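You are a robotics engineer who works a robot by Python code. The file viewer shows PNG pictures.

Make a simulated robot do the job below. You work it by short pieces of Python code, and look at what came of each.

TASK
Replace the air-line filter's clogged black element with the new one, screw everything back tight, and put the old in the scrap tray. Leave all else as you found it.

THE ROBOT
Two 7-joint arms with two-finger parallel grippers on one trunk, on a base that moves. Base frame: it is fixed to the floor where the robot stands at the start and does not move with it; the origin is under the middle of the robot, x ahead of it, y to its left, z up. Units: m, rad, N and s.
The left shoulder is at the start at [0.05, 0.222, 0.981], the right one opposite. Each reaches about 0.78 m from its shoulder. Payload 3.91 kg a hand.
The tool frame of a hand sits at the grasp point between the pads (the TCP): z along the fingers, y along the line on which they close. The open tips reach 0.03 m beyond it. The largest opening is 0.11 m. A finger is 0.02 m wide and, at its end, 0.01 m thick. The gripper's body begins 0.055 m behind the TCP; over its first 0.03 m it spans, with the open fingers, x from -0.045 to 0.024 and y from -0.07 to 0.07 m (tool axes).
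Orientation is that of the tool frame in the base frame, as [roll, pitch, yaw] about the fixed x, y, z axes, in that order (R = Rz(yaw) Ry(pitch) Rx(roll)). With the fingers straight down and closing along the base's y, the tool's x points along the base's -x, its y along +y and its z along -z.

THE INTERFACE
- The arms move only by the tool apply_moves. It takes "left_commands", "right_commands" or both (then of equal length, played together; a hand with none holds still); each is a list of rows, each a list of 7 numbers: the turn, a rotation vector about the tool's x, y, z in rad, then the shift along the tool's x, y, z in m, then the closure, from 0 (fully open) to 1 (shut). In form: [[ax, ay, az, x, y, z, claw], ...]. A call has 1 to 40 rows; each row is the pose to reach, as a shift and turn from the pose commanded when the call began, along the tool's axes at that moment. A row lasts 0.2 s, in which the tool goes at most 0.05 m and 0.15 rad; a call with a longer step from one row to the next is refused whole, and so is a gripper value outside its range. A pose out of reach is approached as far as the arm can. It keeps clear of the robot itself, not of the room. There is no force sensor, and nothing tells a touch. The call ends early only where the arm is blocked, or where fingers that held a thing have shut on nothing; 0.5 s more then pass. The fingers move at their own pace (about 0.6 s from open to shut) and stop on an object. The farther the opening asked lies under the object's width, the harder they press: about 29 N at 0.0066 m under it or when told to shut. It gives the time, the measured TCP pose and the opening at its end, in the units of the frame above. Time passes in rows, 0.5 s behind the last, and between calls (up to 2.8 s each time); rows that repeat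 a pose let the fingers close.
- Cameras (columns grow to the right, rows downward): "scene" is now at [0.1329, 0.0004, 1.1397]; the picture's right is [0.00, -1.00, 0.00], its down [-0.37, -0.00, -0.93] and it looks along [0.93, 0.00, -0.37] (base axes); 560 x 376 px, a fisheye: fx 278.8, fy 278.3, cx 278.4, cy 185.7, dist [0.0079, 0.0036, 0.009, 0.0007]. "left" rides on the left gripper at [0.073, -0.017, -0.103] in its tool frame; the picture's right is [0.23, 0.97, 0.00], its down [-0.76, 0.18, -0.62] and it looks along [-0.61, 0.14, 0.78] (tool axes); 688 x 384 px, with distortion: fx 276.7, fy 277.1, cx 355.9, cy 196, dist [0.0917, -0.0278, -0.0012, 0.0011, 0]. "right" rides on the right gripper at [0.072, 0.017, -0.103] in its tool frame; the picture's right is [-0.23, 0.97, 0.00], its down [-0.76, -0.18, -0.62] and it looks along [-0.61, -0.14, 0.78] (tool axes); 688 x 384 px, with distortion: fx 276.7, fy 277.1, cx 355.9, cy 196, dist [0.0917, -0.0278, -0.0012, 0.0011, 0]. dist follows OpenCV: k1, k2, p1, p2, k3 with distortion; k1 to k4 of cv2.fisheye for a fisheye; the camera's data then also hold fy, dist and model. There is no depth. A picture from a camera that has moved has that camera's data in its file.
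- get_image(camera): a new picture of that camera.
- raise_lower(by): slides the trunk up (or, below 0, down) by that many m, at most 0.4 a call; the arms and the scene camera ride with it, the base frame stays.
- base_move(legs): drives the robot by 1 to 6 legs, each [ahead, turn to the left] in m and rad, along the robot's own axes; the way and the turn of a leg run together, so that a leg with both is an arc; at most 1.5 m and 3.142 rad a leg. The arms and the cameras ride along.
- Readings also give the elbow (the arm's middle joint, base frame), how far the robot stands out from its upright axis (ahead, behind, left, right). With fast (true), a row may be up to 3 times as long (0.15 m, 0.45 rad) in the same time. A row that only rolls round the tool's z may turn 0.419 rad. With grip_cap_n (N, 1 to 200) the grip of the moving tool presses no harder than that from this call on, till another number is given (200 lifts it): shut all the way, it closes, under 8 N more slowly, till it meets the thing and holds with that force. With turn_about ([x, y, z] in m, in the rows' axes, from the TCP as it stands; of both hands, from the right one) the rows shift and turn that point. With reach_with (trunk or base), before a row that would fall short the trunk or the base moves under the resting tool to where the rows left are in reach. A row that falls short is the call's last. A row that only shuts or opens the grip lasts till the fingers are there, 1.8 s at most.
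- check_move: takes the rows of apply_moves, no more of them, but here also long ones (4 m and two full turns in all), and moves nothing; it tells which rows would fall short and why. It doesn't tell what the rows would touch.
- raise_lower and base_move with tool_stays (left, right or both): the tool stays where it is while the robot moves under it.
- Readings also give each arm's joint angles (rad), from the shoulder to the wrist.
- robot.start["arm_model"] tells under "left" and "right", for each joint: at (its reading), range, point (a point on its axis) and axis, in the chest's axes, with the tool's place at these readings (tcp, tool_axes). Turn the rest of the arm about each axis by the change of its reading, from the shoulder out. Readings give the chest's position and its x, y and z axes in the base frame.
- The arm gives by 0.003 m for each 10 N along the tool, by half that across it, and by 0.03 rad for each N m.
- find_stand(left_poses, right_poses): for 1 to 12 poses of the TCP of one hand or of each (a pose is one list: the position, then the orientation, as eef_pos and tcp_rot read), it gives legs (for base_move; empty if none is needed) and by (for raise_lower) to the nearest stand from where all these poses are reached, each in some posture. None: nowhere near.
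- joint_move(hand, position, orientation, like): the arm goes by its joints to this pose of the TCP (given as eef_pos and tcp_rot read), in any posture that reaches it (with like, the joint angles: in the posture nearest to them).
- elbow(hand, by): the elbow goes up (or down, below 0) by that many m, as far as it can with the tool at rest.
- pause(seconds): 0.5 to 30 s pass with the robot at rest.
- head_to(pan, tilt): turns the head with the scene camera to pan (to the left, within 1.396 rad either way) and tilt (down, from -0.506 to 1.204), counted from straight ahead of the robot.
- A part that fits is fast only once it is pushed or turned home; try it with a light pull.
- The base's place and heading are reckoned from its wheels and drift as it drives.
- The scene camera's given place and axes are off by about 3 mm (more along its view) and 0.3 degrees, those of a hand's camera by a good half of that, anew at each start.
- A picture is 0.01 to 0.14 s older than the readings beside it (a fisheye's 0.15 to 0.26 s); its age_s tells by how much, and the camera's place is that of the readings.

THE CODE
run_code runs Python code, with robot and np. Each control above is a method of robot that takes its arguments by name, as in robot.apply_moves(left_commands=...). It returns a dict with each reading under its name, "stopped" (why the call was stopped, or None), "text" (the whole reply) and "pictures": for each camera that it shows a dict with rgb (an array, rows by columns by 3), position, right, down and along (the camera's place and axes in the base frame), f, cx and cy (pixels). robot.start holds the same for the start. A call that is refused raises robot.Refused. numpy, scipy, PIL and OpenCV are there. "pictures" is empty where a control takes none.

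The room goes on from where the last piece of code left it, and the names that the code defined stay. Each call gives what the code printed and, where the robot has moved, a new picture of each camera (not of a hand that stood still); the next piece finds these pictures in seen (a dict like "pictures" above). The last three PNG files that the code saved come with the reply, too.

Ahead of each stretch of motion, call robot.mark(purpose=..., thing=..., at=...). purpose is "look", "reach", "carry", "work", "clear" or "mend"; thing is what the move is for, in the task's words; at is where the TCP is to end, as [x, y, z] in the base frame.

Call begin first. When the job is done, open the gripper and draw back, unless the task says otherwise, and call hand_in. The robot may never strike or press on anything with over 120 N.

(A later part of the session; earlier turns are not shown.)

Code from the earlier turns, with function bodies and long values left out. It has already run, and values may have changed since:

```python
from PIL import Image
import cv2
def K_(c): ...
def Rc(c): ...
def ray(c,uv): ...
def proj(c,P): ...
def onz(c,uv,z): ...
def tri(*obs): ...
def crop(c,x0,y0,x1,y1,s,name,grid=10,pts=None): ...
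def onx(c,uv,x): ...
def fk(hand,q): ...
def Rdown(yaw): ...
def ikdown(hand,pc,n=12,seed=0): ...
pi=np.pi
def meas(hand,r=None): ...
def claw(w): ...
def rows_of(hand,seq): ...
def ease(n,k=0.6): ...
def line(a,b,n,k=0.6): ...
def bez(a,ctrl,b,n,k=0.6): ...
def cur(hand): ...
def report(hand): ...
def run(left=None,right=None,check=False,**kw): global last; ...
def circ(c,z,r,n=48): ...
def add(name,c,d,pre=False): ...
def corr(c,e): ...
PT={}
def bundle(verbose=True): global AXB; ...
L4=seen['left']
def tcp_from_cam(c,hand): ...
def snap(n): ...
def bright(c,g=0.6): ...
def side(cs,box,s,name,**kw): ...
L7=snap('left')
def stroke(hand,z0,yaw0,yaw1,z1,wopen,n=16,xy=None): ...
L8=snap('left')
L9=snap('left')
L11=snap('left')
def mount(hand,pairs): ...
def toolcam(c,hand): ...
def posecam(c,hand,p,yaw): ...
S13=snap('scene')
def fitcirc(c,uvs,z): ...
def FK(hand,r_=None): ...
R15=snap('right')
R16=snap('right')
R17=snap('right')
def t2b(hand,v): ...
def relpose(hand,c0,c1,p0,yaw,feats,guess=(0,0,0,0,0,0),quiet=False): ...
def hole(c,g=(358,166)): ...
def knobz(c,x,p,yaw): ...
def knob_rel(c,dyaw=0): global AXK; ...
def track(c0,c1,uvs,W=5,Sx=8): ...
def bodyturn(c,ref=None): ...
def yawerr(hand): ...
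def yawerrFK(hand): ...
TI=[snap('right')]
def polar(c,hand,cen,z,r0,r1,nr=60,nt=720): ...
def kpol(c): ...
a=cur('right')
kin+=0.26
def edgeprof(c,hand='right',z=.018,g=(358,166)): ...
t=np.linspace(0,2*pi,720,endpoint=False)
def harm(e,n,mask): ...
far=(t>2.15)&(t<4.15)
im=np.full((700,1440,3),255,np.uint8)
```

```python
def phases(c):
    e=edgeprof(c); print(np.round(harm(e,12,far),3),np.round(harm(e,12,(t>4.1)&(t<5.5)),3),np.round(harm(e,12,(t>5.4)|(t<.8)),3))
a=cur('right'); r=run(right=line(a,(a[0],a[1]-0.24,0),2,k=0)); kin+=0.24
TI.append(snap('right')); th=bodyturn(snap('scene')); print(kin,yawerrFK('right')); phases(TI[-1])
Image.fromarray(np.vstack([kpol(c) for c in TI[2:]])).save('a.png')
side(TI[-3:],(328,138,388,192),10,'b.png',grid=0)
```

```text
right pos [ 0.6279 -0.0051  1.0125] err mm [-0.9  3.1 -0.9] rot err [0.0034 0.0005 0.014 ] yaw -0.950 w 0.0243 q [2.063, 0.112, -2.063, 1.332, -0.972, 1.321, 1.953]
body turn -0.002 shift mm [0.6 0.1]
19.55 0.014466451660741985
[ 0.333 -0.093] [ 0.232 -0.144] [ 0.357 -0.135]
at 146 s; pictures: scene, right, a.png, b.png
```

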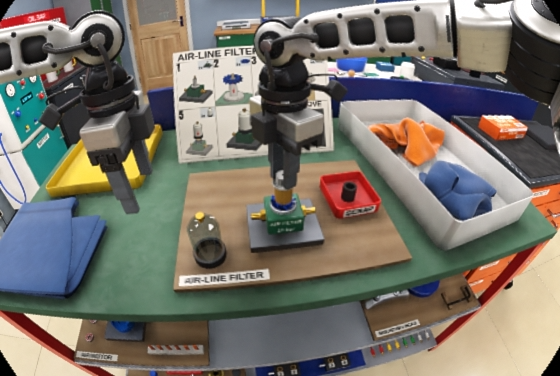

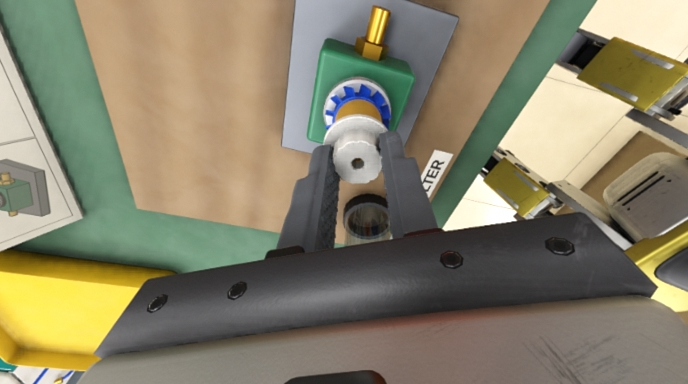

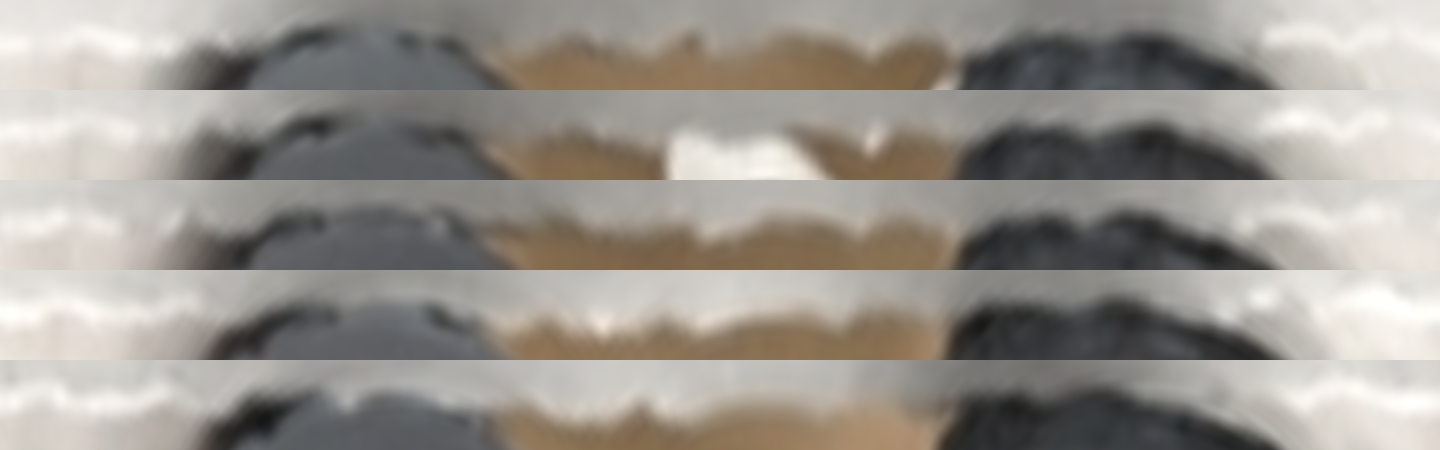

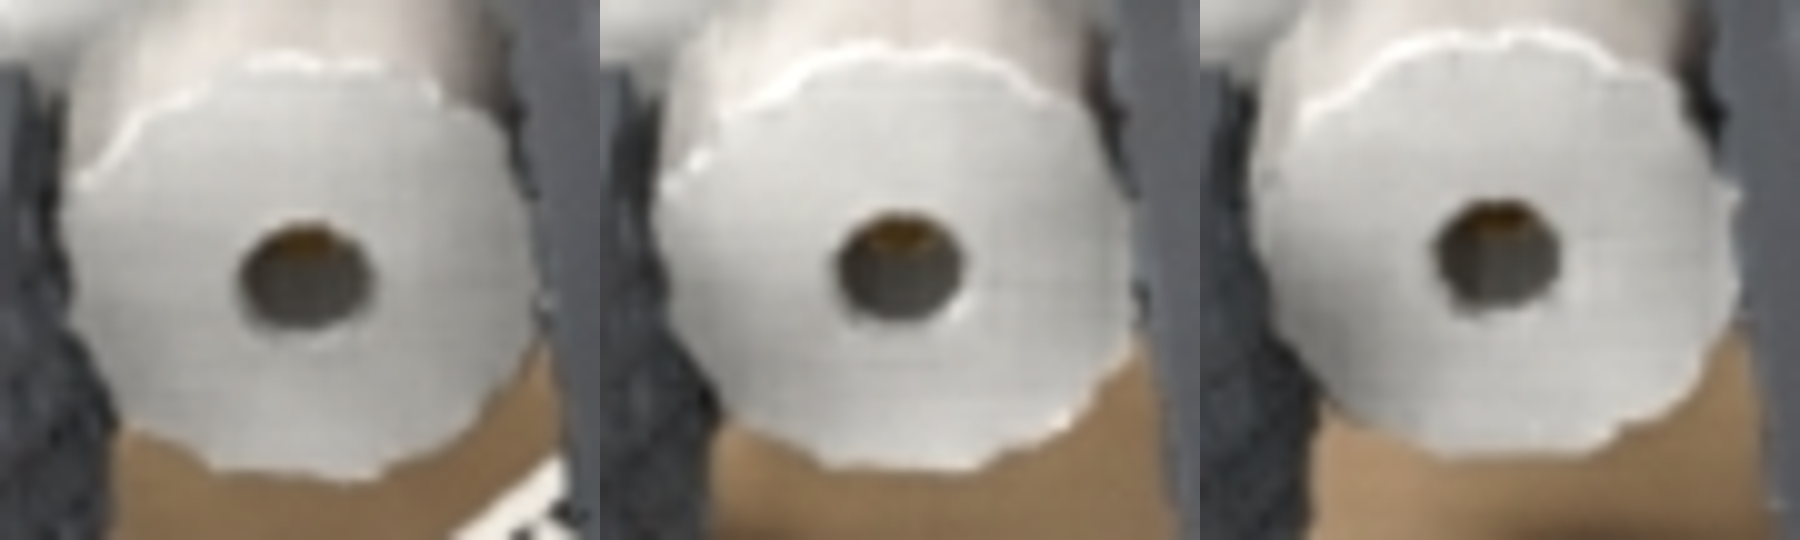

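```python
phases(R15);phases(R16);phases(R17)
a=cur('right'); r=run(right=line(a,(a[0],a[1]-0.18,0),2,k=0)); kin+=0.18
TI.append(snap('right')); th=bodyturn(snap('scene')); print(kin,yawerrFK('right')); phases(TI[-1])
side(TI[-3:],(328,138,388,192),10,'b.png',grid=0)
```

```text
[0.252 0.2  ] [ 0.255 -0.218] [ 0.28  -0.231]
[ 0.2   -0.259] [ 0.219 -0.168] [0.336 0.201]
[0.244 0.245] [ 0.292 -0.192] [ 0.228 -0.198]
right pos [ 0.6284 -0.0056  1.0124] err mm [-0.4  2.6 -1. ] rot err [0.0025 0.0018 0.009 ] yaw -1.130 w 0.0253 q [2.077, 0.105, -2.087, 1.33, -0.948, 1.304, 2.126]
body turn -0.003 shift mm [0.6 0.2]
19.73 0.008442862352592099
[0.199 0.227] [ 0.078 -0.16 ] [ 0.286 -0.179]
at 147 s; pictures: scene, right, b.png
```

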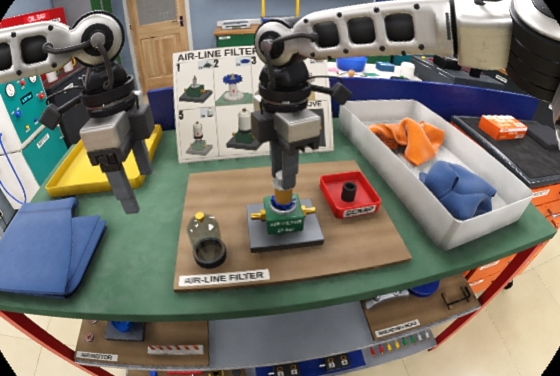

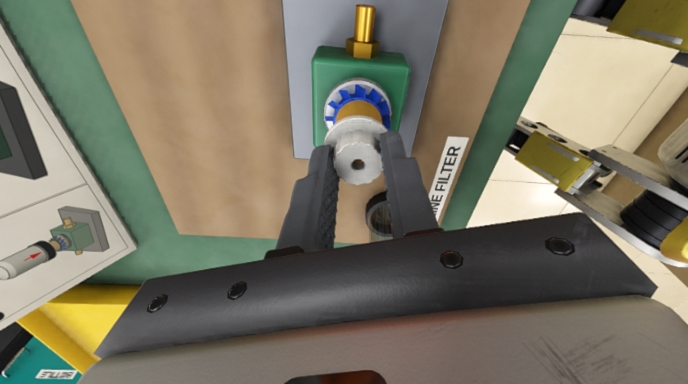

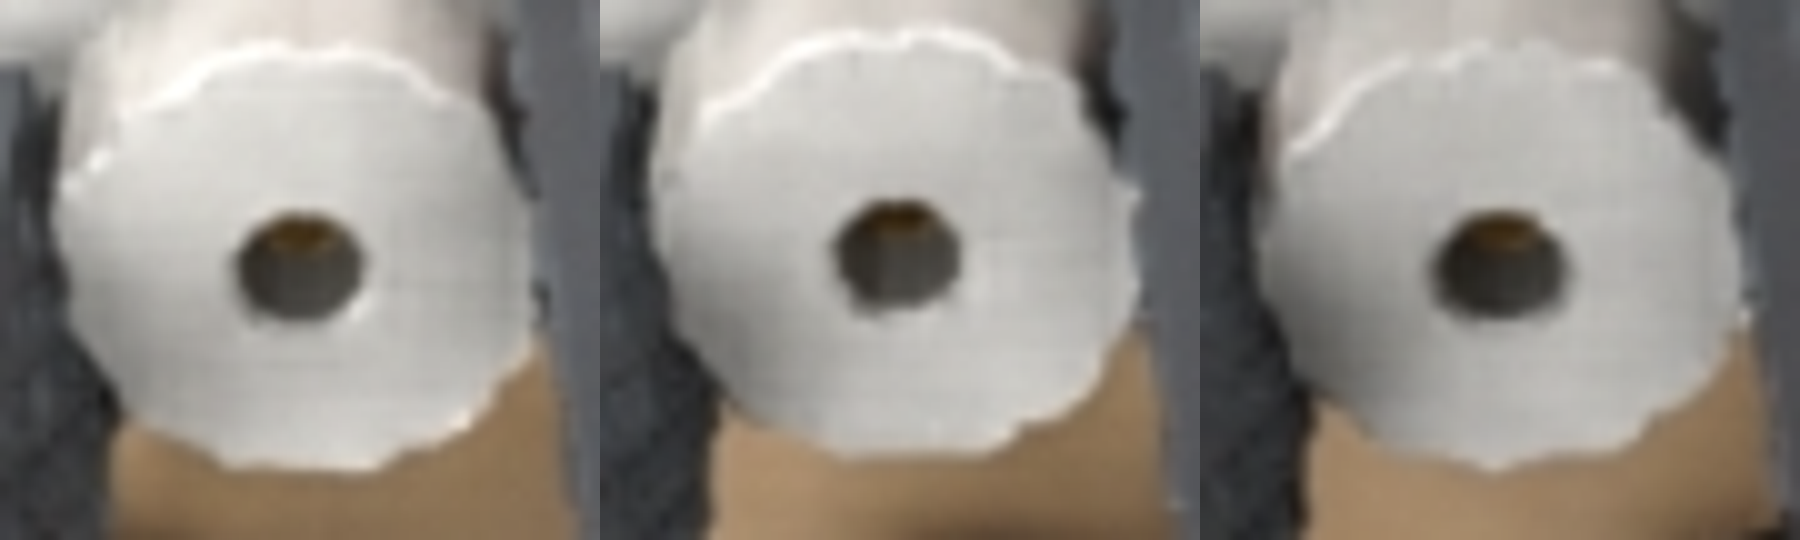

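```python
c=posecam(R15,'right',(0.60,-0.225,1.08),-0.7); print(proj(c,[[0.628,-0.007,z] for z in (1.0,0.977,0.93)]))
robot.mark(purpose='clear',thing="element's retaining knob",at=[0.60,-0.225,1.08])
a=cur('right'); a=(a[0],a[1],0.046)
seq=[a]+bez(a,[np.r_[a[0][:2],1.08],np.r_[a[0][:2]+[0,-.03],1.08]],(np.array([0.60,-0.225,1.08]),-0.7,0.046),10,k=0.8)
for s in seq[:4]: print(s[0])
r=run(right=seq)
S43=snap('scene');R43=snap('right')
robot.mark(purpose='reach',thing="filter's bowl",at=[0.559,0.122,0.928])
aL=cur('left')
seqL=bez(aL,[[0.559,0.125,1.05]],(np.array([0.559,0.120,1.018]),8.15,0.078),6,k=0.8)
run(left=seqL,check=True)
r=run(left=seqL); print(FK('left'))
L44=snap('left');S44=snap('scene');R44=snap('right')
crop(bright(L44,.7),295,30,415,175,8,'a.png')
side([S13,S44],(255,155,315,225),11,'b.png')
crop(R44,430,140,560,260,8,'c.png')
```

```text
[[206.89   264.4244]
 [216.1274 246.9529]
 [231.6806 217.2749]]
[ 0.6288 -0.0082  1.0134]
[ 0.6288 -0.0085  1.0236]
[ 0.6286 -0.0118  1.0431]
[ 0.6272 -0.0288  1.0645]
right pos [ 0.6007 -0.2253  1.0791] err mm [ 0.7 -0.3 -0.9] rot err [ 0.002  -0.0017 -0.    ] yaw -0.700 w 0.0459 q [2.279, 0.747, -2.101, 1.655, -1.073, 1.524, 1.459]
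every row is in reach
left pos [0.5591 0.1215 1.018 ] err mm [0.1 1.5 0. ] rot err [ 0.0002 -0.0006  0.0022] yaw 8.150 w 0.077 q [2.236, 0.527, -2.14, 1.861, -1.058, 1.258, 2.953]
[0.5583 0.1201 1.0174]
at 151 s; pictures: scene, right, left, a.png, b.png, c.png
```

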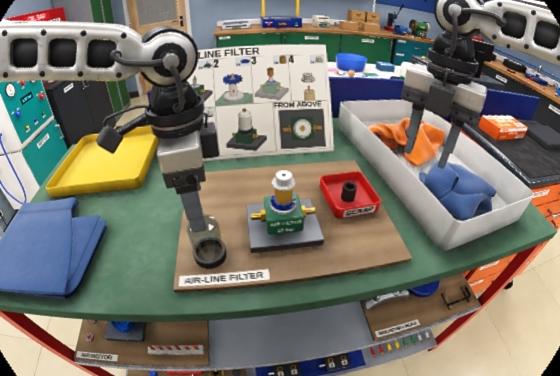

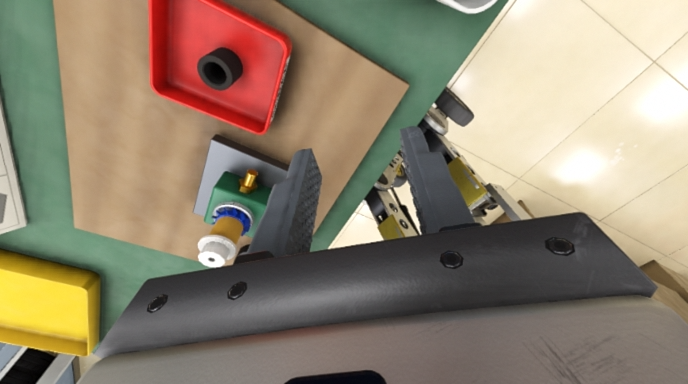

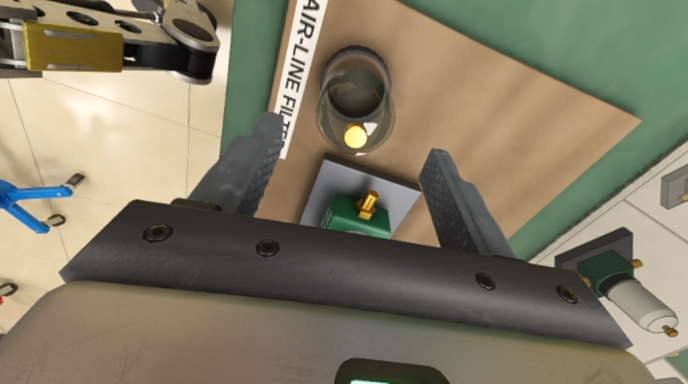

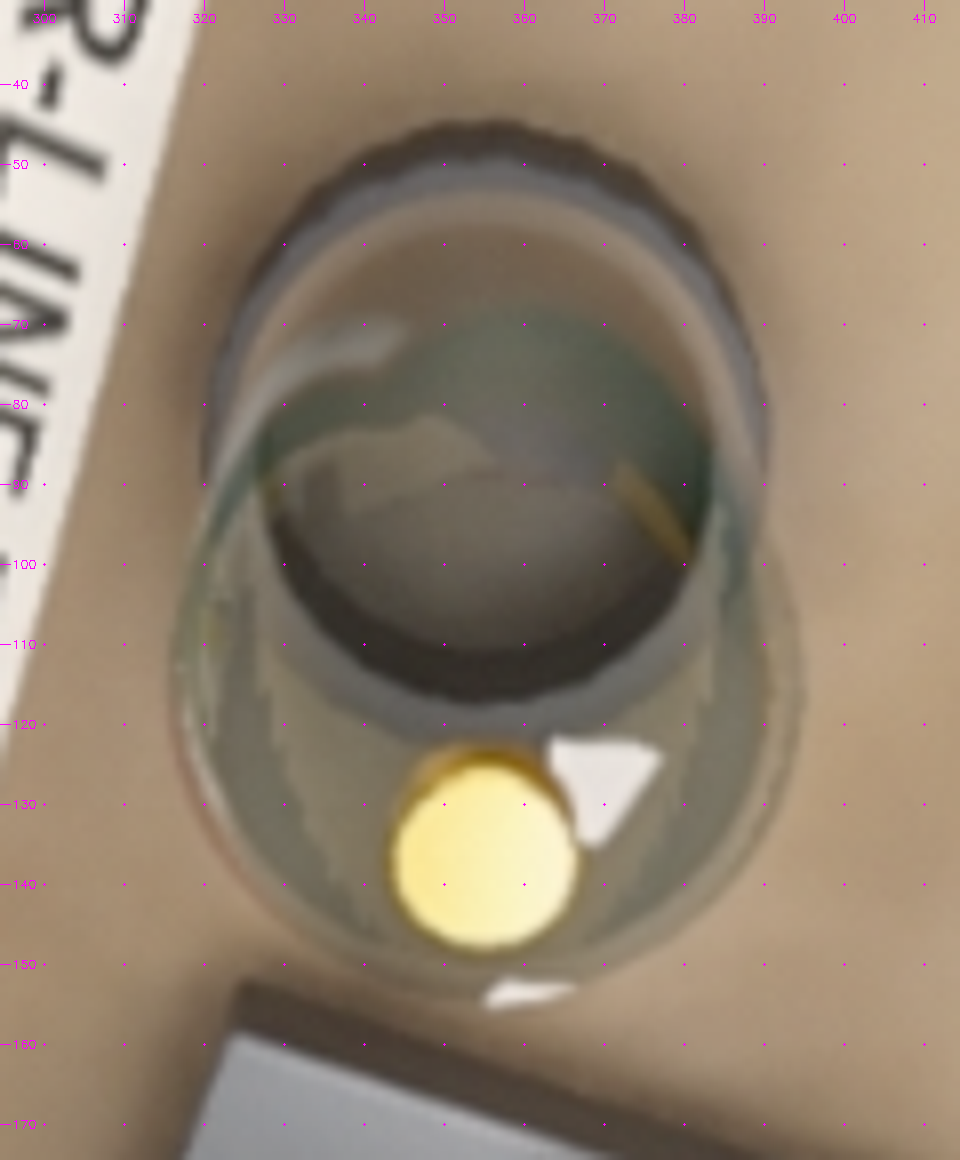

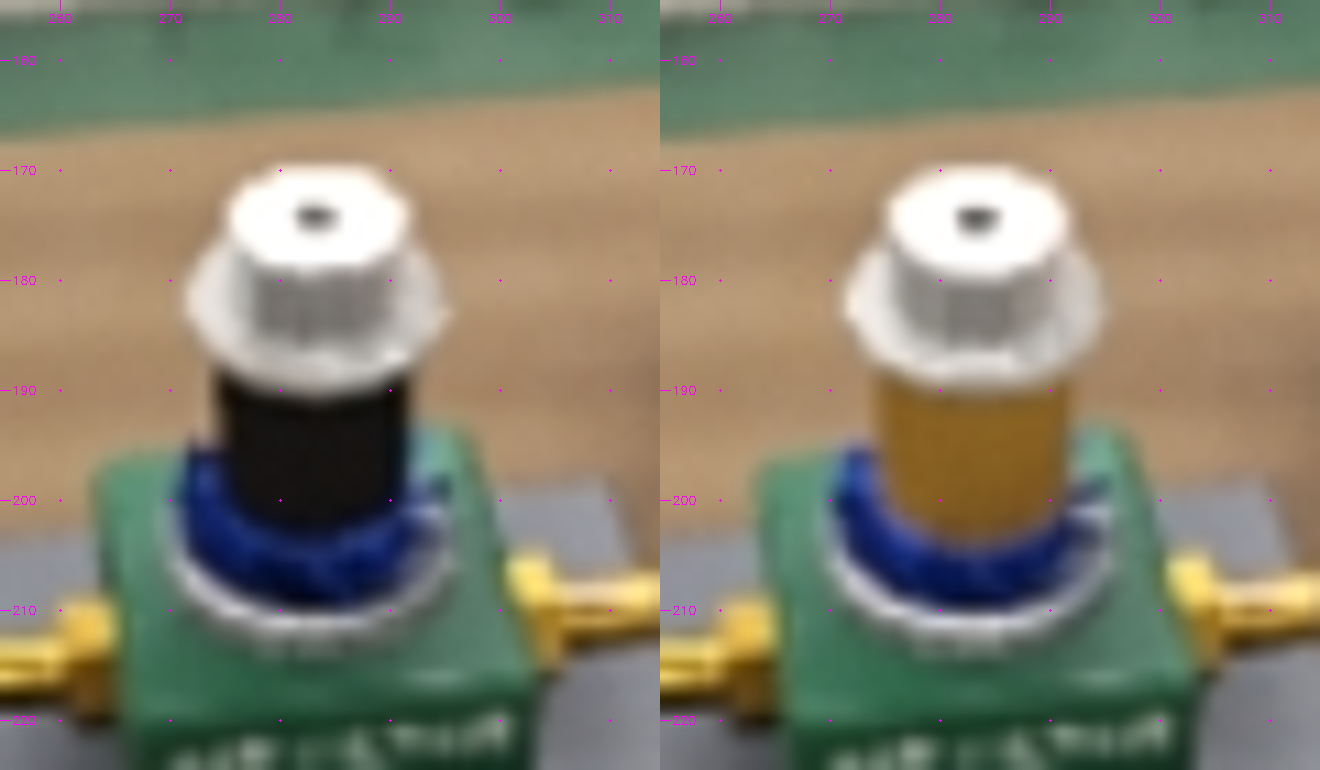

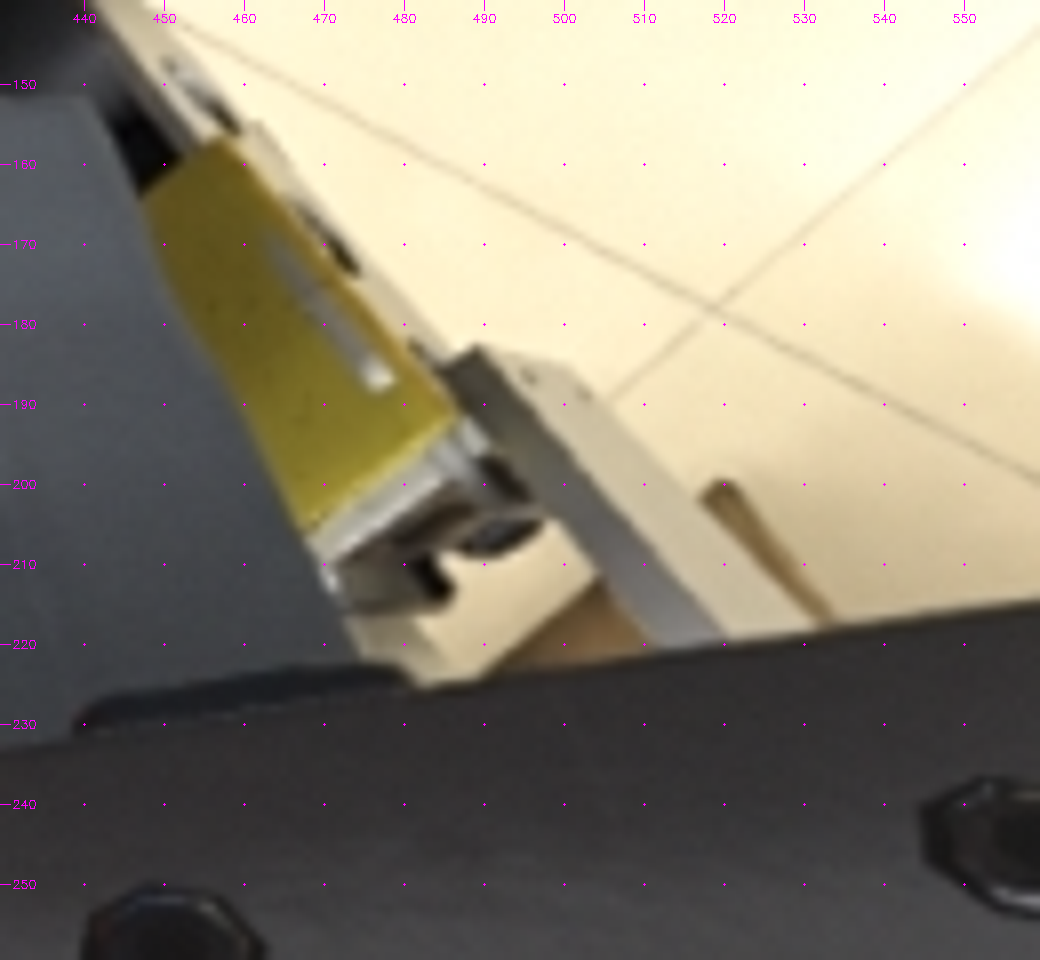

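```python
tcl=toolcam(L44,'left'); o=onz(tcl,(355.1,136.5),0.0465); print(o)
print(fitcirc(tcl,[(319.4,85),(355,49),(391,85),(355,122.5)],1.018-0.887))
a=cur('left'); BP=a[0][:2]+t2b('left',o); print(BP)
b=(np.r_[BP,0.9285],8.0,0.072)
r=run(left=line(a,b,6)+[(b[0],b[1],0)]); print(FK('left'))
L45=snap('left')
side([bright(x) for x in (L4,L45)],(295,70,415,245),6,'a.png')
```

```text
[-0.0011 -0.0004  0.0465]
(array([-0.0014, -0.0005]), np.float64(0.02879370292820725))
[0.559  0.1188]
left pos [0.5588 0.1179 0.9279] err mm [-0.2 -0.9 -0.6] rot err [-0.0008 -0.0017  0.0012] yaw 8.000 w 0.0525 q [2.059, 0.492, -2.217, 1.89, -1.244, 1.084, 2.892]
[0.5587 0.1174 0.9285]
at 154 s; pictures: scene, left, a.png
```

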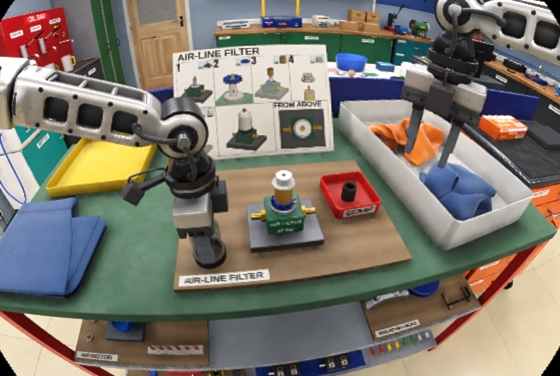

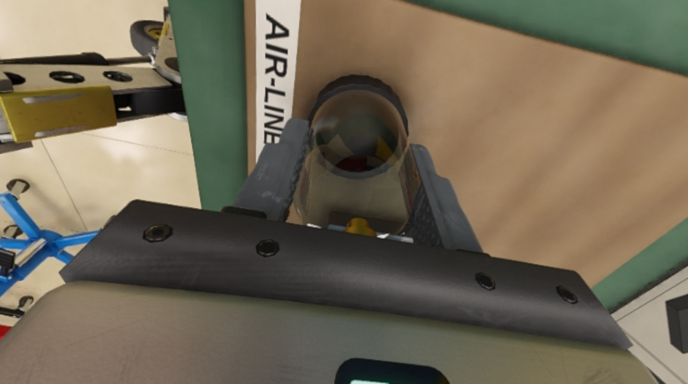

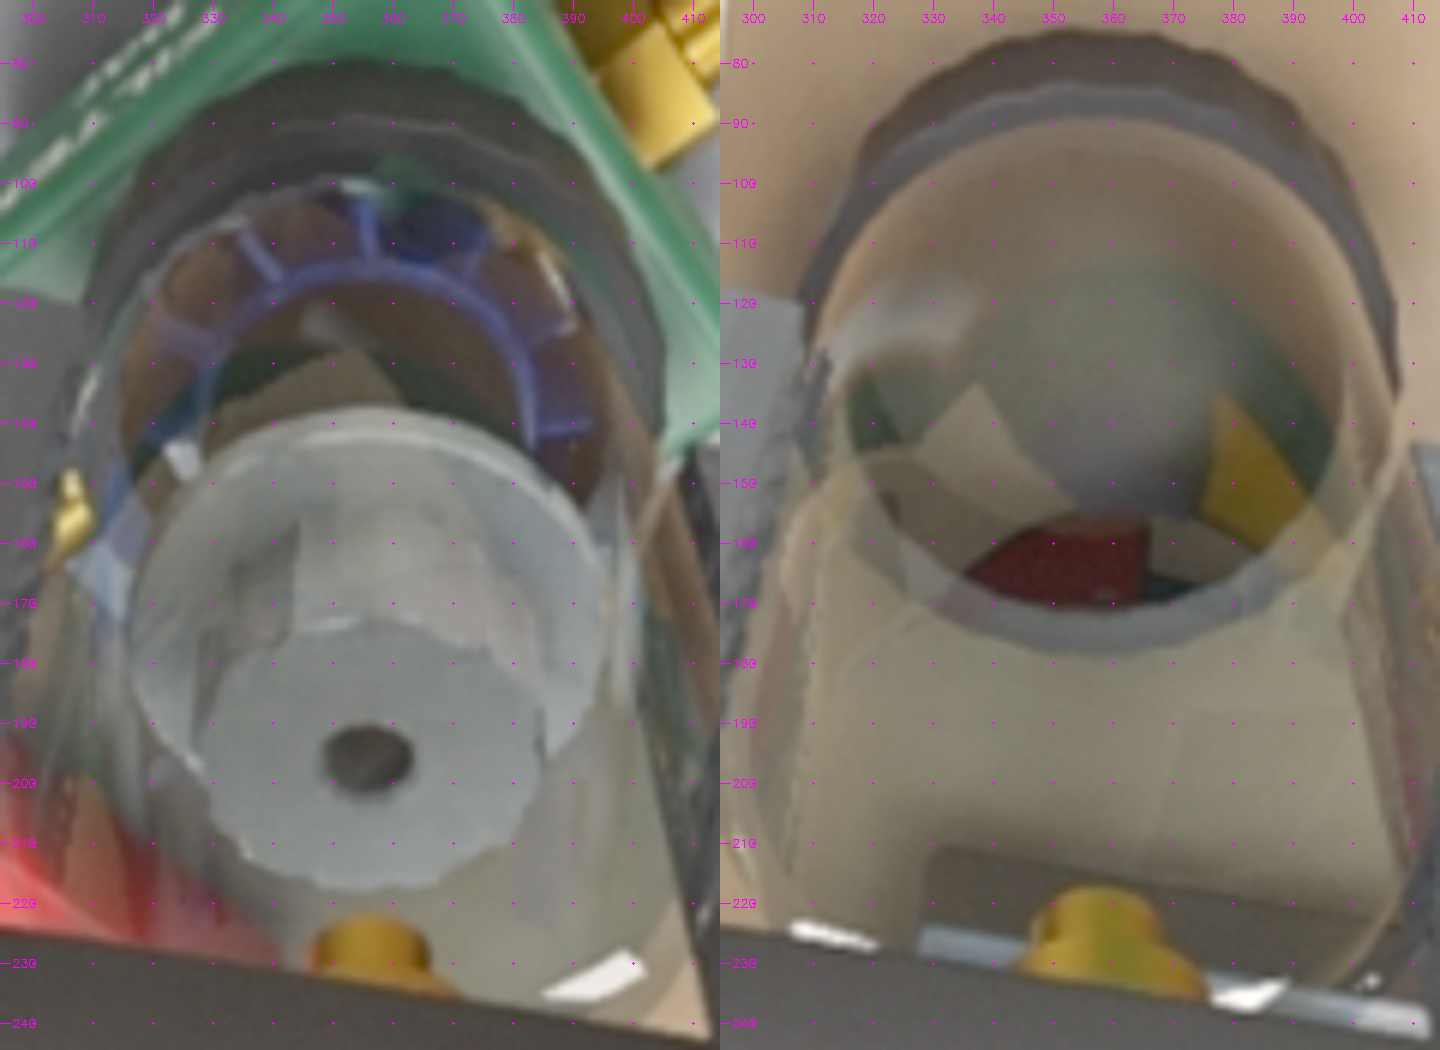

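```python
tcl=toolcam(L45,'left')
for z in (0.040,0.041,0.042): print(z,fitcirc(tcl,[(306.5,132),(357,83),(408,132),(357,178.7)],z))
print('L4 near top',onz(tcl,(356,89),.041),'now',onz(tcl,(357,83.3),.041),'bottom',onz(tcl,(356,79.3),.056),onz(tcl,(357,74.5),.056),'drain',onz(tcl,(356,221.7),-.03),onz(tcl,(358,217),-.03))
robot.mark(purpose='carry',thing="filter's bowl",at=[0.629,-0.0095,0.991])
OFF=np.array([0.0028,0.0])
def tcp_for(ax,yaw,off=None): return np.array(ax)-(Rdown(yaw)@np.r_[OFF if off is None else off,0])[:2]
a=cur('left'); BAX=np.array([0.6265,-0.0078]); T=tcp_for(BAX,8.2)
seq=bez(a,[np.r_[BP,1.08],np.r_[BP,1.09],np.r_[T,1.12]],(np.r_[T,1.06],8.2,0),15,k=0.8)
for s in seq: print(s[0],'bottom %.3f dist %.3f'%(s[0][2]-0.057,np.linalg.norm(s[0][:2]-BAX)))
run(left=seq,check=True)
r=run(left=seq); print(FK('left'))
L46=snap('left');S46=snap('scene');R46=snap('right')
crop(bright(L46,.7),285,10,425,200,6,'a.png')
crop(bright(S46,.7),250,130,320,230,10,'b.png')
```

```text
0.04 (array([0.0021, 0.0001]), np.float64(0.028401148773909136))
0.041 (array([0.0016, 0.0002]), np.float64(0.028600133593145352))
0.042 (array([0.0011, 0.0003]), np.float64(0.028799118412381586))
L4 near top [ 0.0267 -0.0063  0.041 ] now [ 0.0295 -0.0065  0.041 ] bottom [ 0.027  -0.0064  0.056 ] [ 0.0294 -0.0064  0.056 ] drain [ 0.0034 -0.0009 -0.03  ] [ 0.0058 -0.0007 -0.03  ]
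[0.559  0.1188 0.9349] bottom 0.878 dist 0.143
[0.559  0.1188 0.9462] bottom 0.889 dist 0.143
[0.559  0.1187 0.9622] bottom 0.905 dist 0.143
[0.5593 0.1183 0.9822] bottom 0.925 dist 0.143
[0.5599 0.117  1.0056] bottom 0.949 dist 0.141
[0.5619 0.1133 1.0312] bottom 0.974 dist 0.137
[0.5666 0.1044 1.0567] bottom 1.000 dist 0.127
[0.5755 0.0876 1.077 ] bottom 1.020 dist 0.108
[0.5872 0.0656 1.0885] bottom 1.032 dist 0.083
[0.5991 0.043  1.0929] bottom 1.036 dist 0.058
[0.6101 0.0224 1.0919] bottom 1.035 dist 0.034
[0.619  0.0054 1.0862] bottom 1.029 dist 0.015
[ 0.6249 -0.0056  1.0765] bottom 1.020 dist 0.003
[ 0.6271 -0.0098  1.0663] bottom 1.009 dist 0.002
[ 0.6274 -0.0104  1.06  ] bottom 1.003 dist 0.003
every row is in reach
left pos [ 0.6271 -0.0092  1.0607] err mm [-0.3  1.2  0.7] rot err [-0.0018  0.0021 -0.0048] yaw 8.200 w 0.0525 q [2.122, 0.059, -2.021, 1.227, -0.904, 1.421, 2.901]
[ 0.6273 -0.0103  1.0601]
at 157 s; pictures: scene, left, a.png, b.png
```

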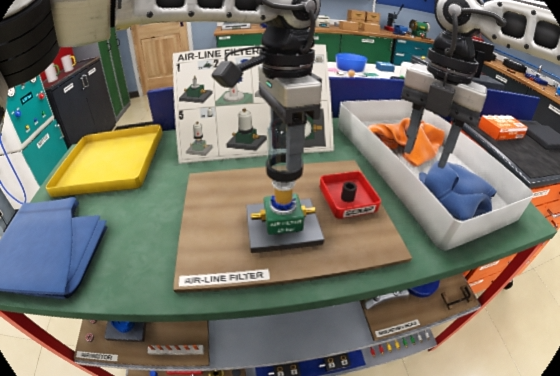

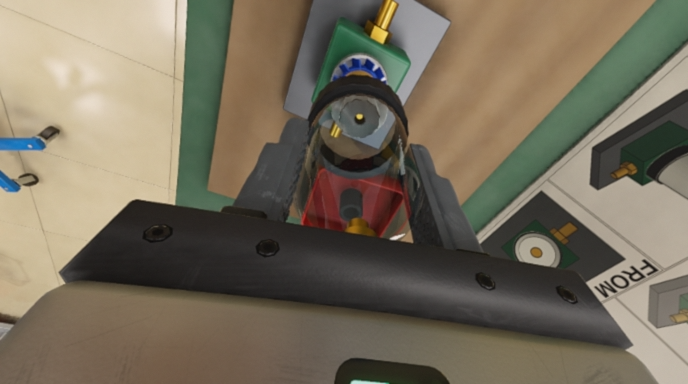

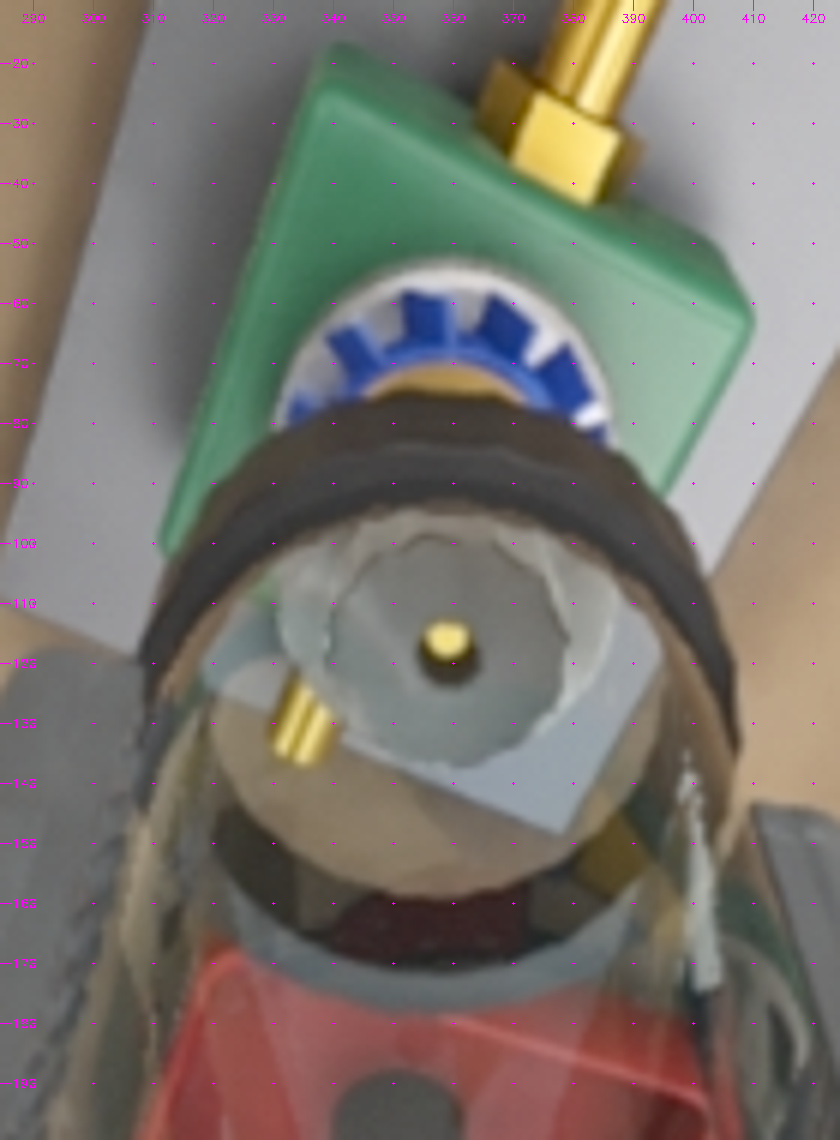

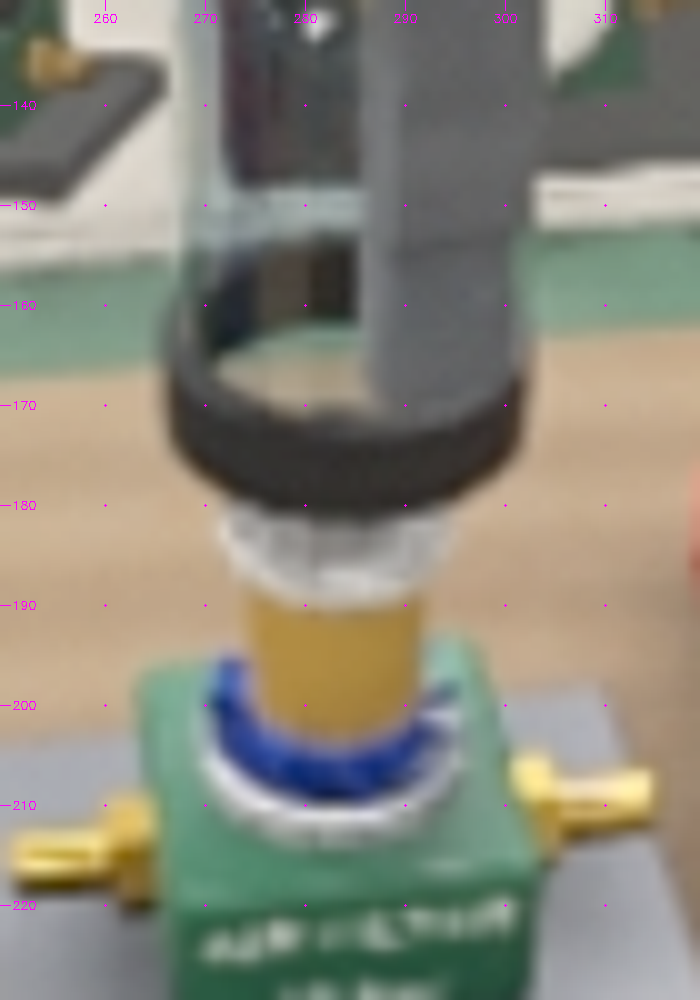

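```python
OFF=np.array([0.0022,0.0001])
o=onz(toolcam(L46,'left'),(359.2,118.7),0.0652); print(o,t2b('left',o[:2]-OFF))
a=cur('left'); T=a[0][:2]+t2b('left',o[:2]-OFF)
r=run(left=[(np.r_[T,z],a[1],0) for z in (1.055,1.045,1.033,1.021,1.012,1.007)]); print(FK('left'))
L47=snap('left');S47=snap('scene');R47=snap('right')
crop(bright(L47,.6),285,30,425,240,6,'a.png')
crop(bright(S47,.7),250,130,320,230,10,'b.png')
crop(bright(R47,.7),180,160,280,270,9,'c.png')
```

```text
[0.0022 0.0015 0.0652] [0.0013 0.0004]
left pos [ 0.6284 -0.0089  1.0051] err mm [-0.3  1.1 -1.9] rot err [-0.004   0.0024 -0.0028] yaw 8.200 w 0.0525 q [2.049, 0.063, -2.07, 1.293, -0.96, 1.307, 2.937]
[ 0.6274 -0.0093  1.0067]
at 159 s; pictures: scene, left, a.png, b.png, c.png
```

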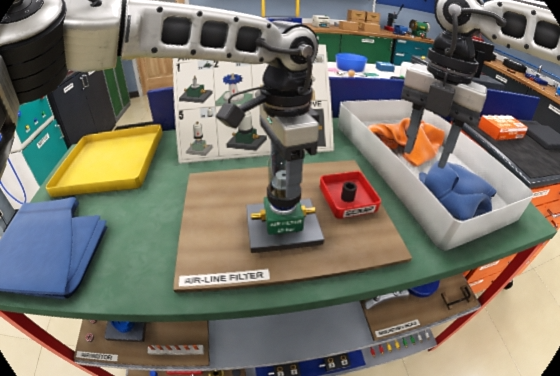

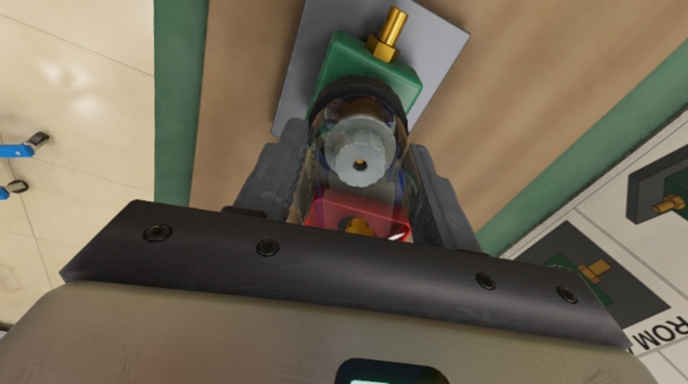

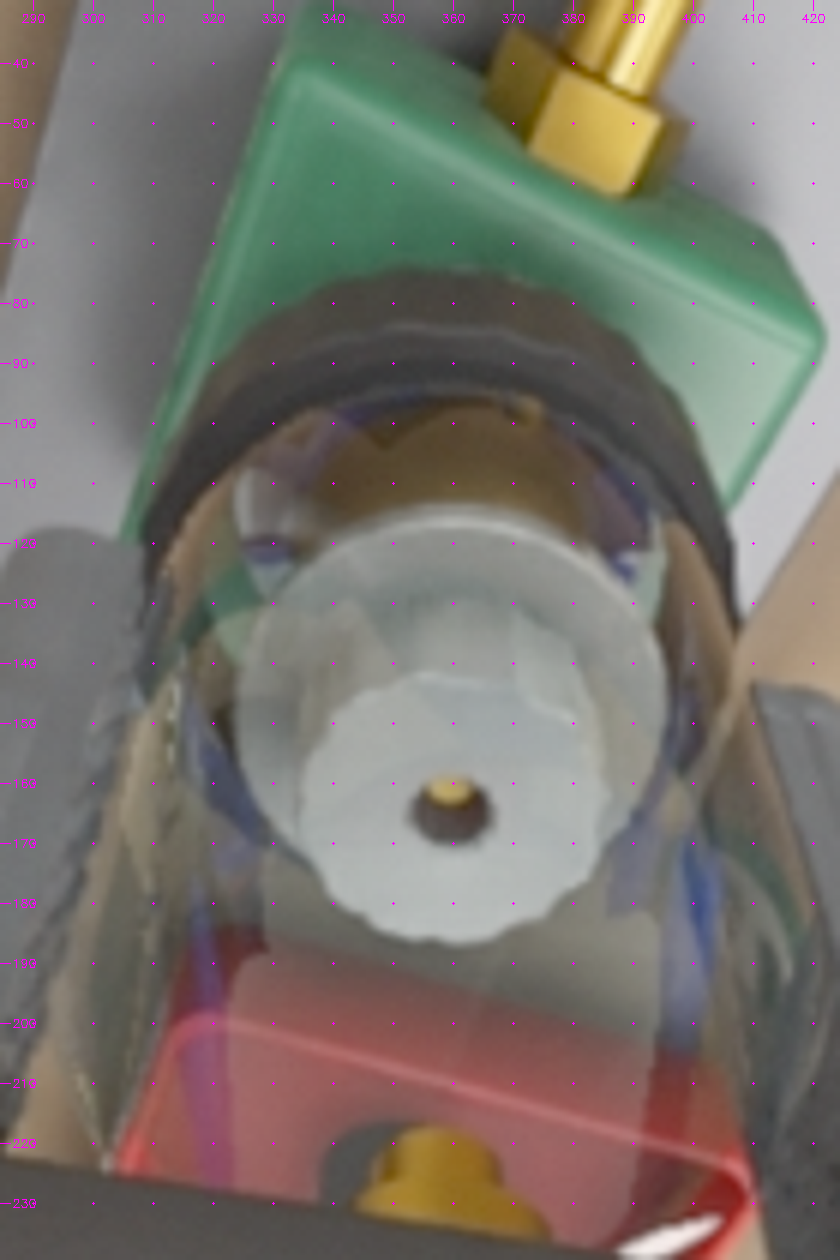

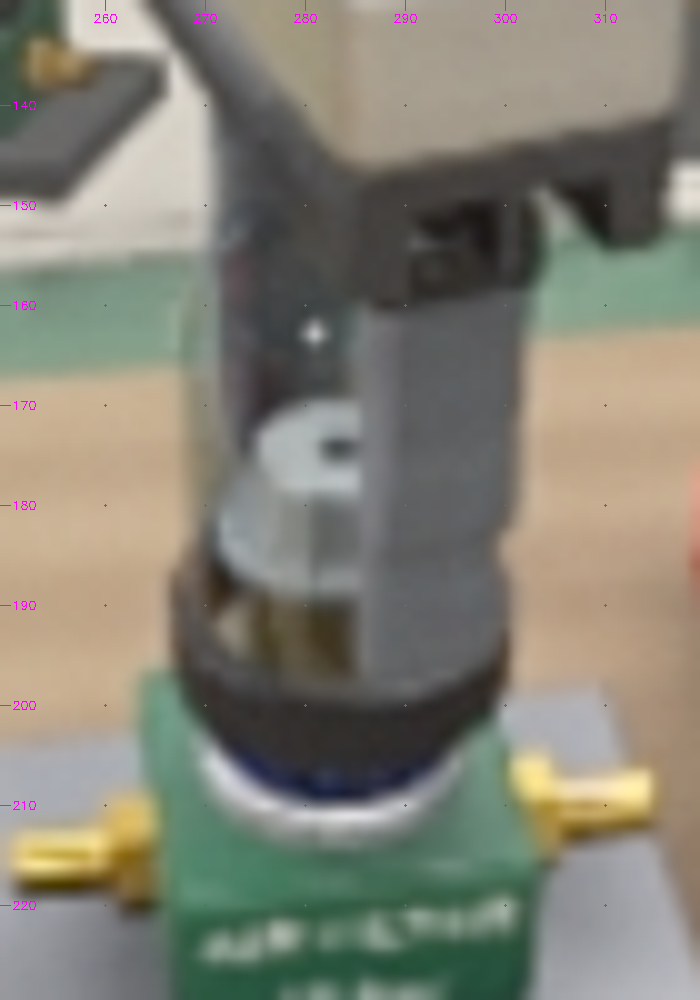

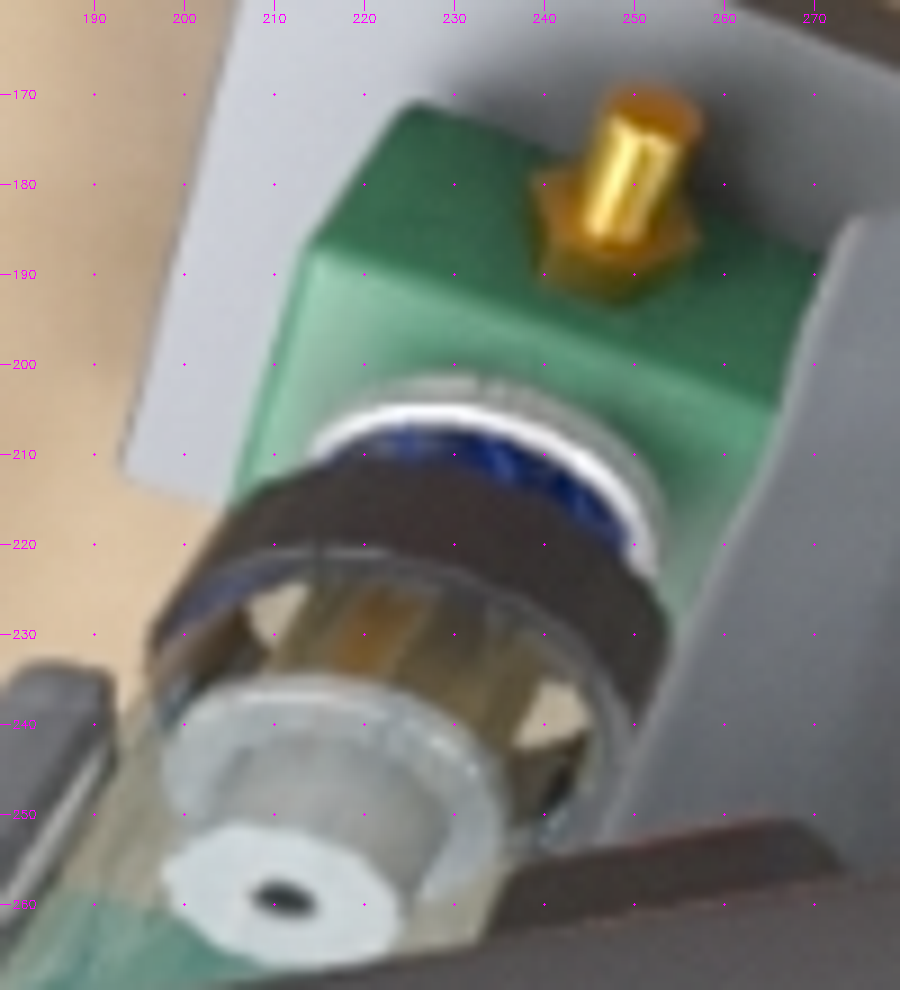

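```python
tcl=toolcam(L47,'left')
for z in (0.010,0.011,0.012): print(z,onz(tcl,(359.9,164.6),z),fitcirc(tcl,[(323.5,146),(396,146),(360,115.5)],z+0.0155))
print('L4',fitcirc(tcl,[(316,173),(396,173),(356,140)],-0.0103+0.0155))
side([L47],(255,115,295,150),14,'a.png'); side([L47],(450,15,490,50),14,'b.png')
for z in (0.117,0.118,0.119):
    A,B=onz(tcl,(270.5,134),z),onz(tcl,(470.5,35),z); print(z,(A+B)/2,np.linalg.norm(A-B))
print(np.linalg.norm(PT['pFR']-PT['pBL']),np.linalg.norm(PT['pFL']-PT['pBR']))
```

```text
0.01 [0.003  0.0011 0.01  ] (array([0.0018, 0.0015]), np.float64(0.018897884442089757))
0.011 [0.0024 0.0013 0.011 ] (array([0.0012, 0.0016]), np.float64(0.01904525908706592))
0.012 [0.0018 0.0015 0.012 ] (array([0.0007, 0.0018]), np.float64(0.019192633732042066))
L4 (array([-0.0008,  0.0001]), np.float64(0.018764796697583856))
0.117 [0.0018 0.0017 0.117 ] 0.16641048315080612
0.118 [0.0015 0.0018 0.118 ] 0.1671678231129614
0.119 [0.0012 0.0019 0.119 ] 0.16792516307511668
0.16758219090542398 0.16710363082209187
at 159 s; pictures: a.png, b.png
```

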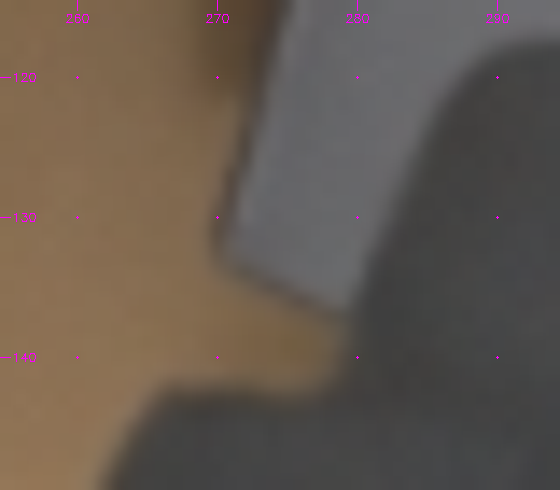

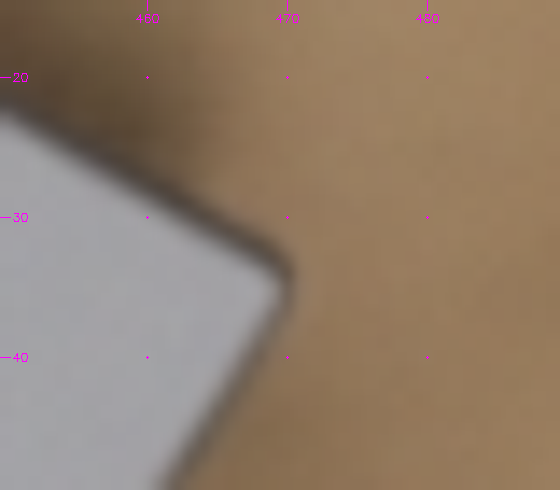

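```python
a=cur('left'); T=a[0][:2]+t2b('left',np.array([0,0.0012]))
r=run(left=[(np.r_[T,z],a[1],0) for z in (1.004,1.000,0.997)]); print(FK('left'))
L48=snap('left');S48=snap('scene');R48=snap('right')
side([bright(x,.6) for x in (L47,L48)],(295,60,415,240),6,'a.png')
crop(bright(R48,.7),180,160,280,270,9,'c.png')
```

```text
left pos [ 0.6288 -0.009   0.9963] err mm [-1.1  0.6 -0.7] rot err [-0.0025  0.004  -0.0038] yaw 8.200 w 0.0525 q [2.03, 0.056, -2.079, 1.286, -0.97, 1.292, 2.936]
[ 0.6296 -0.0101  0.9969]
at 160 s; pictures: scene, left, a.png, c.png
```

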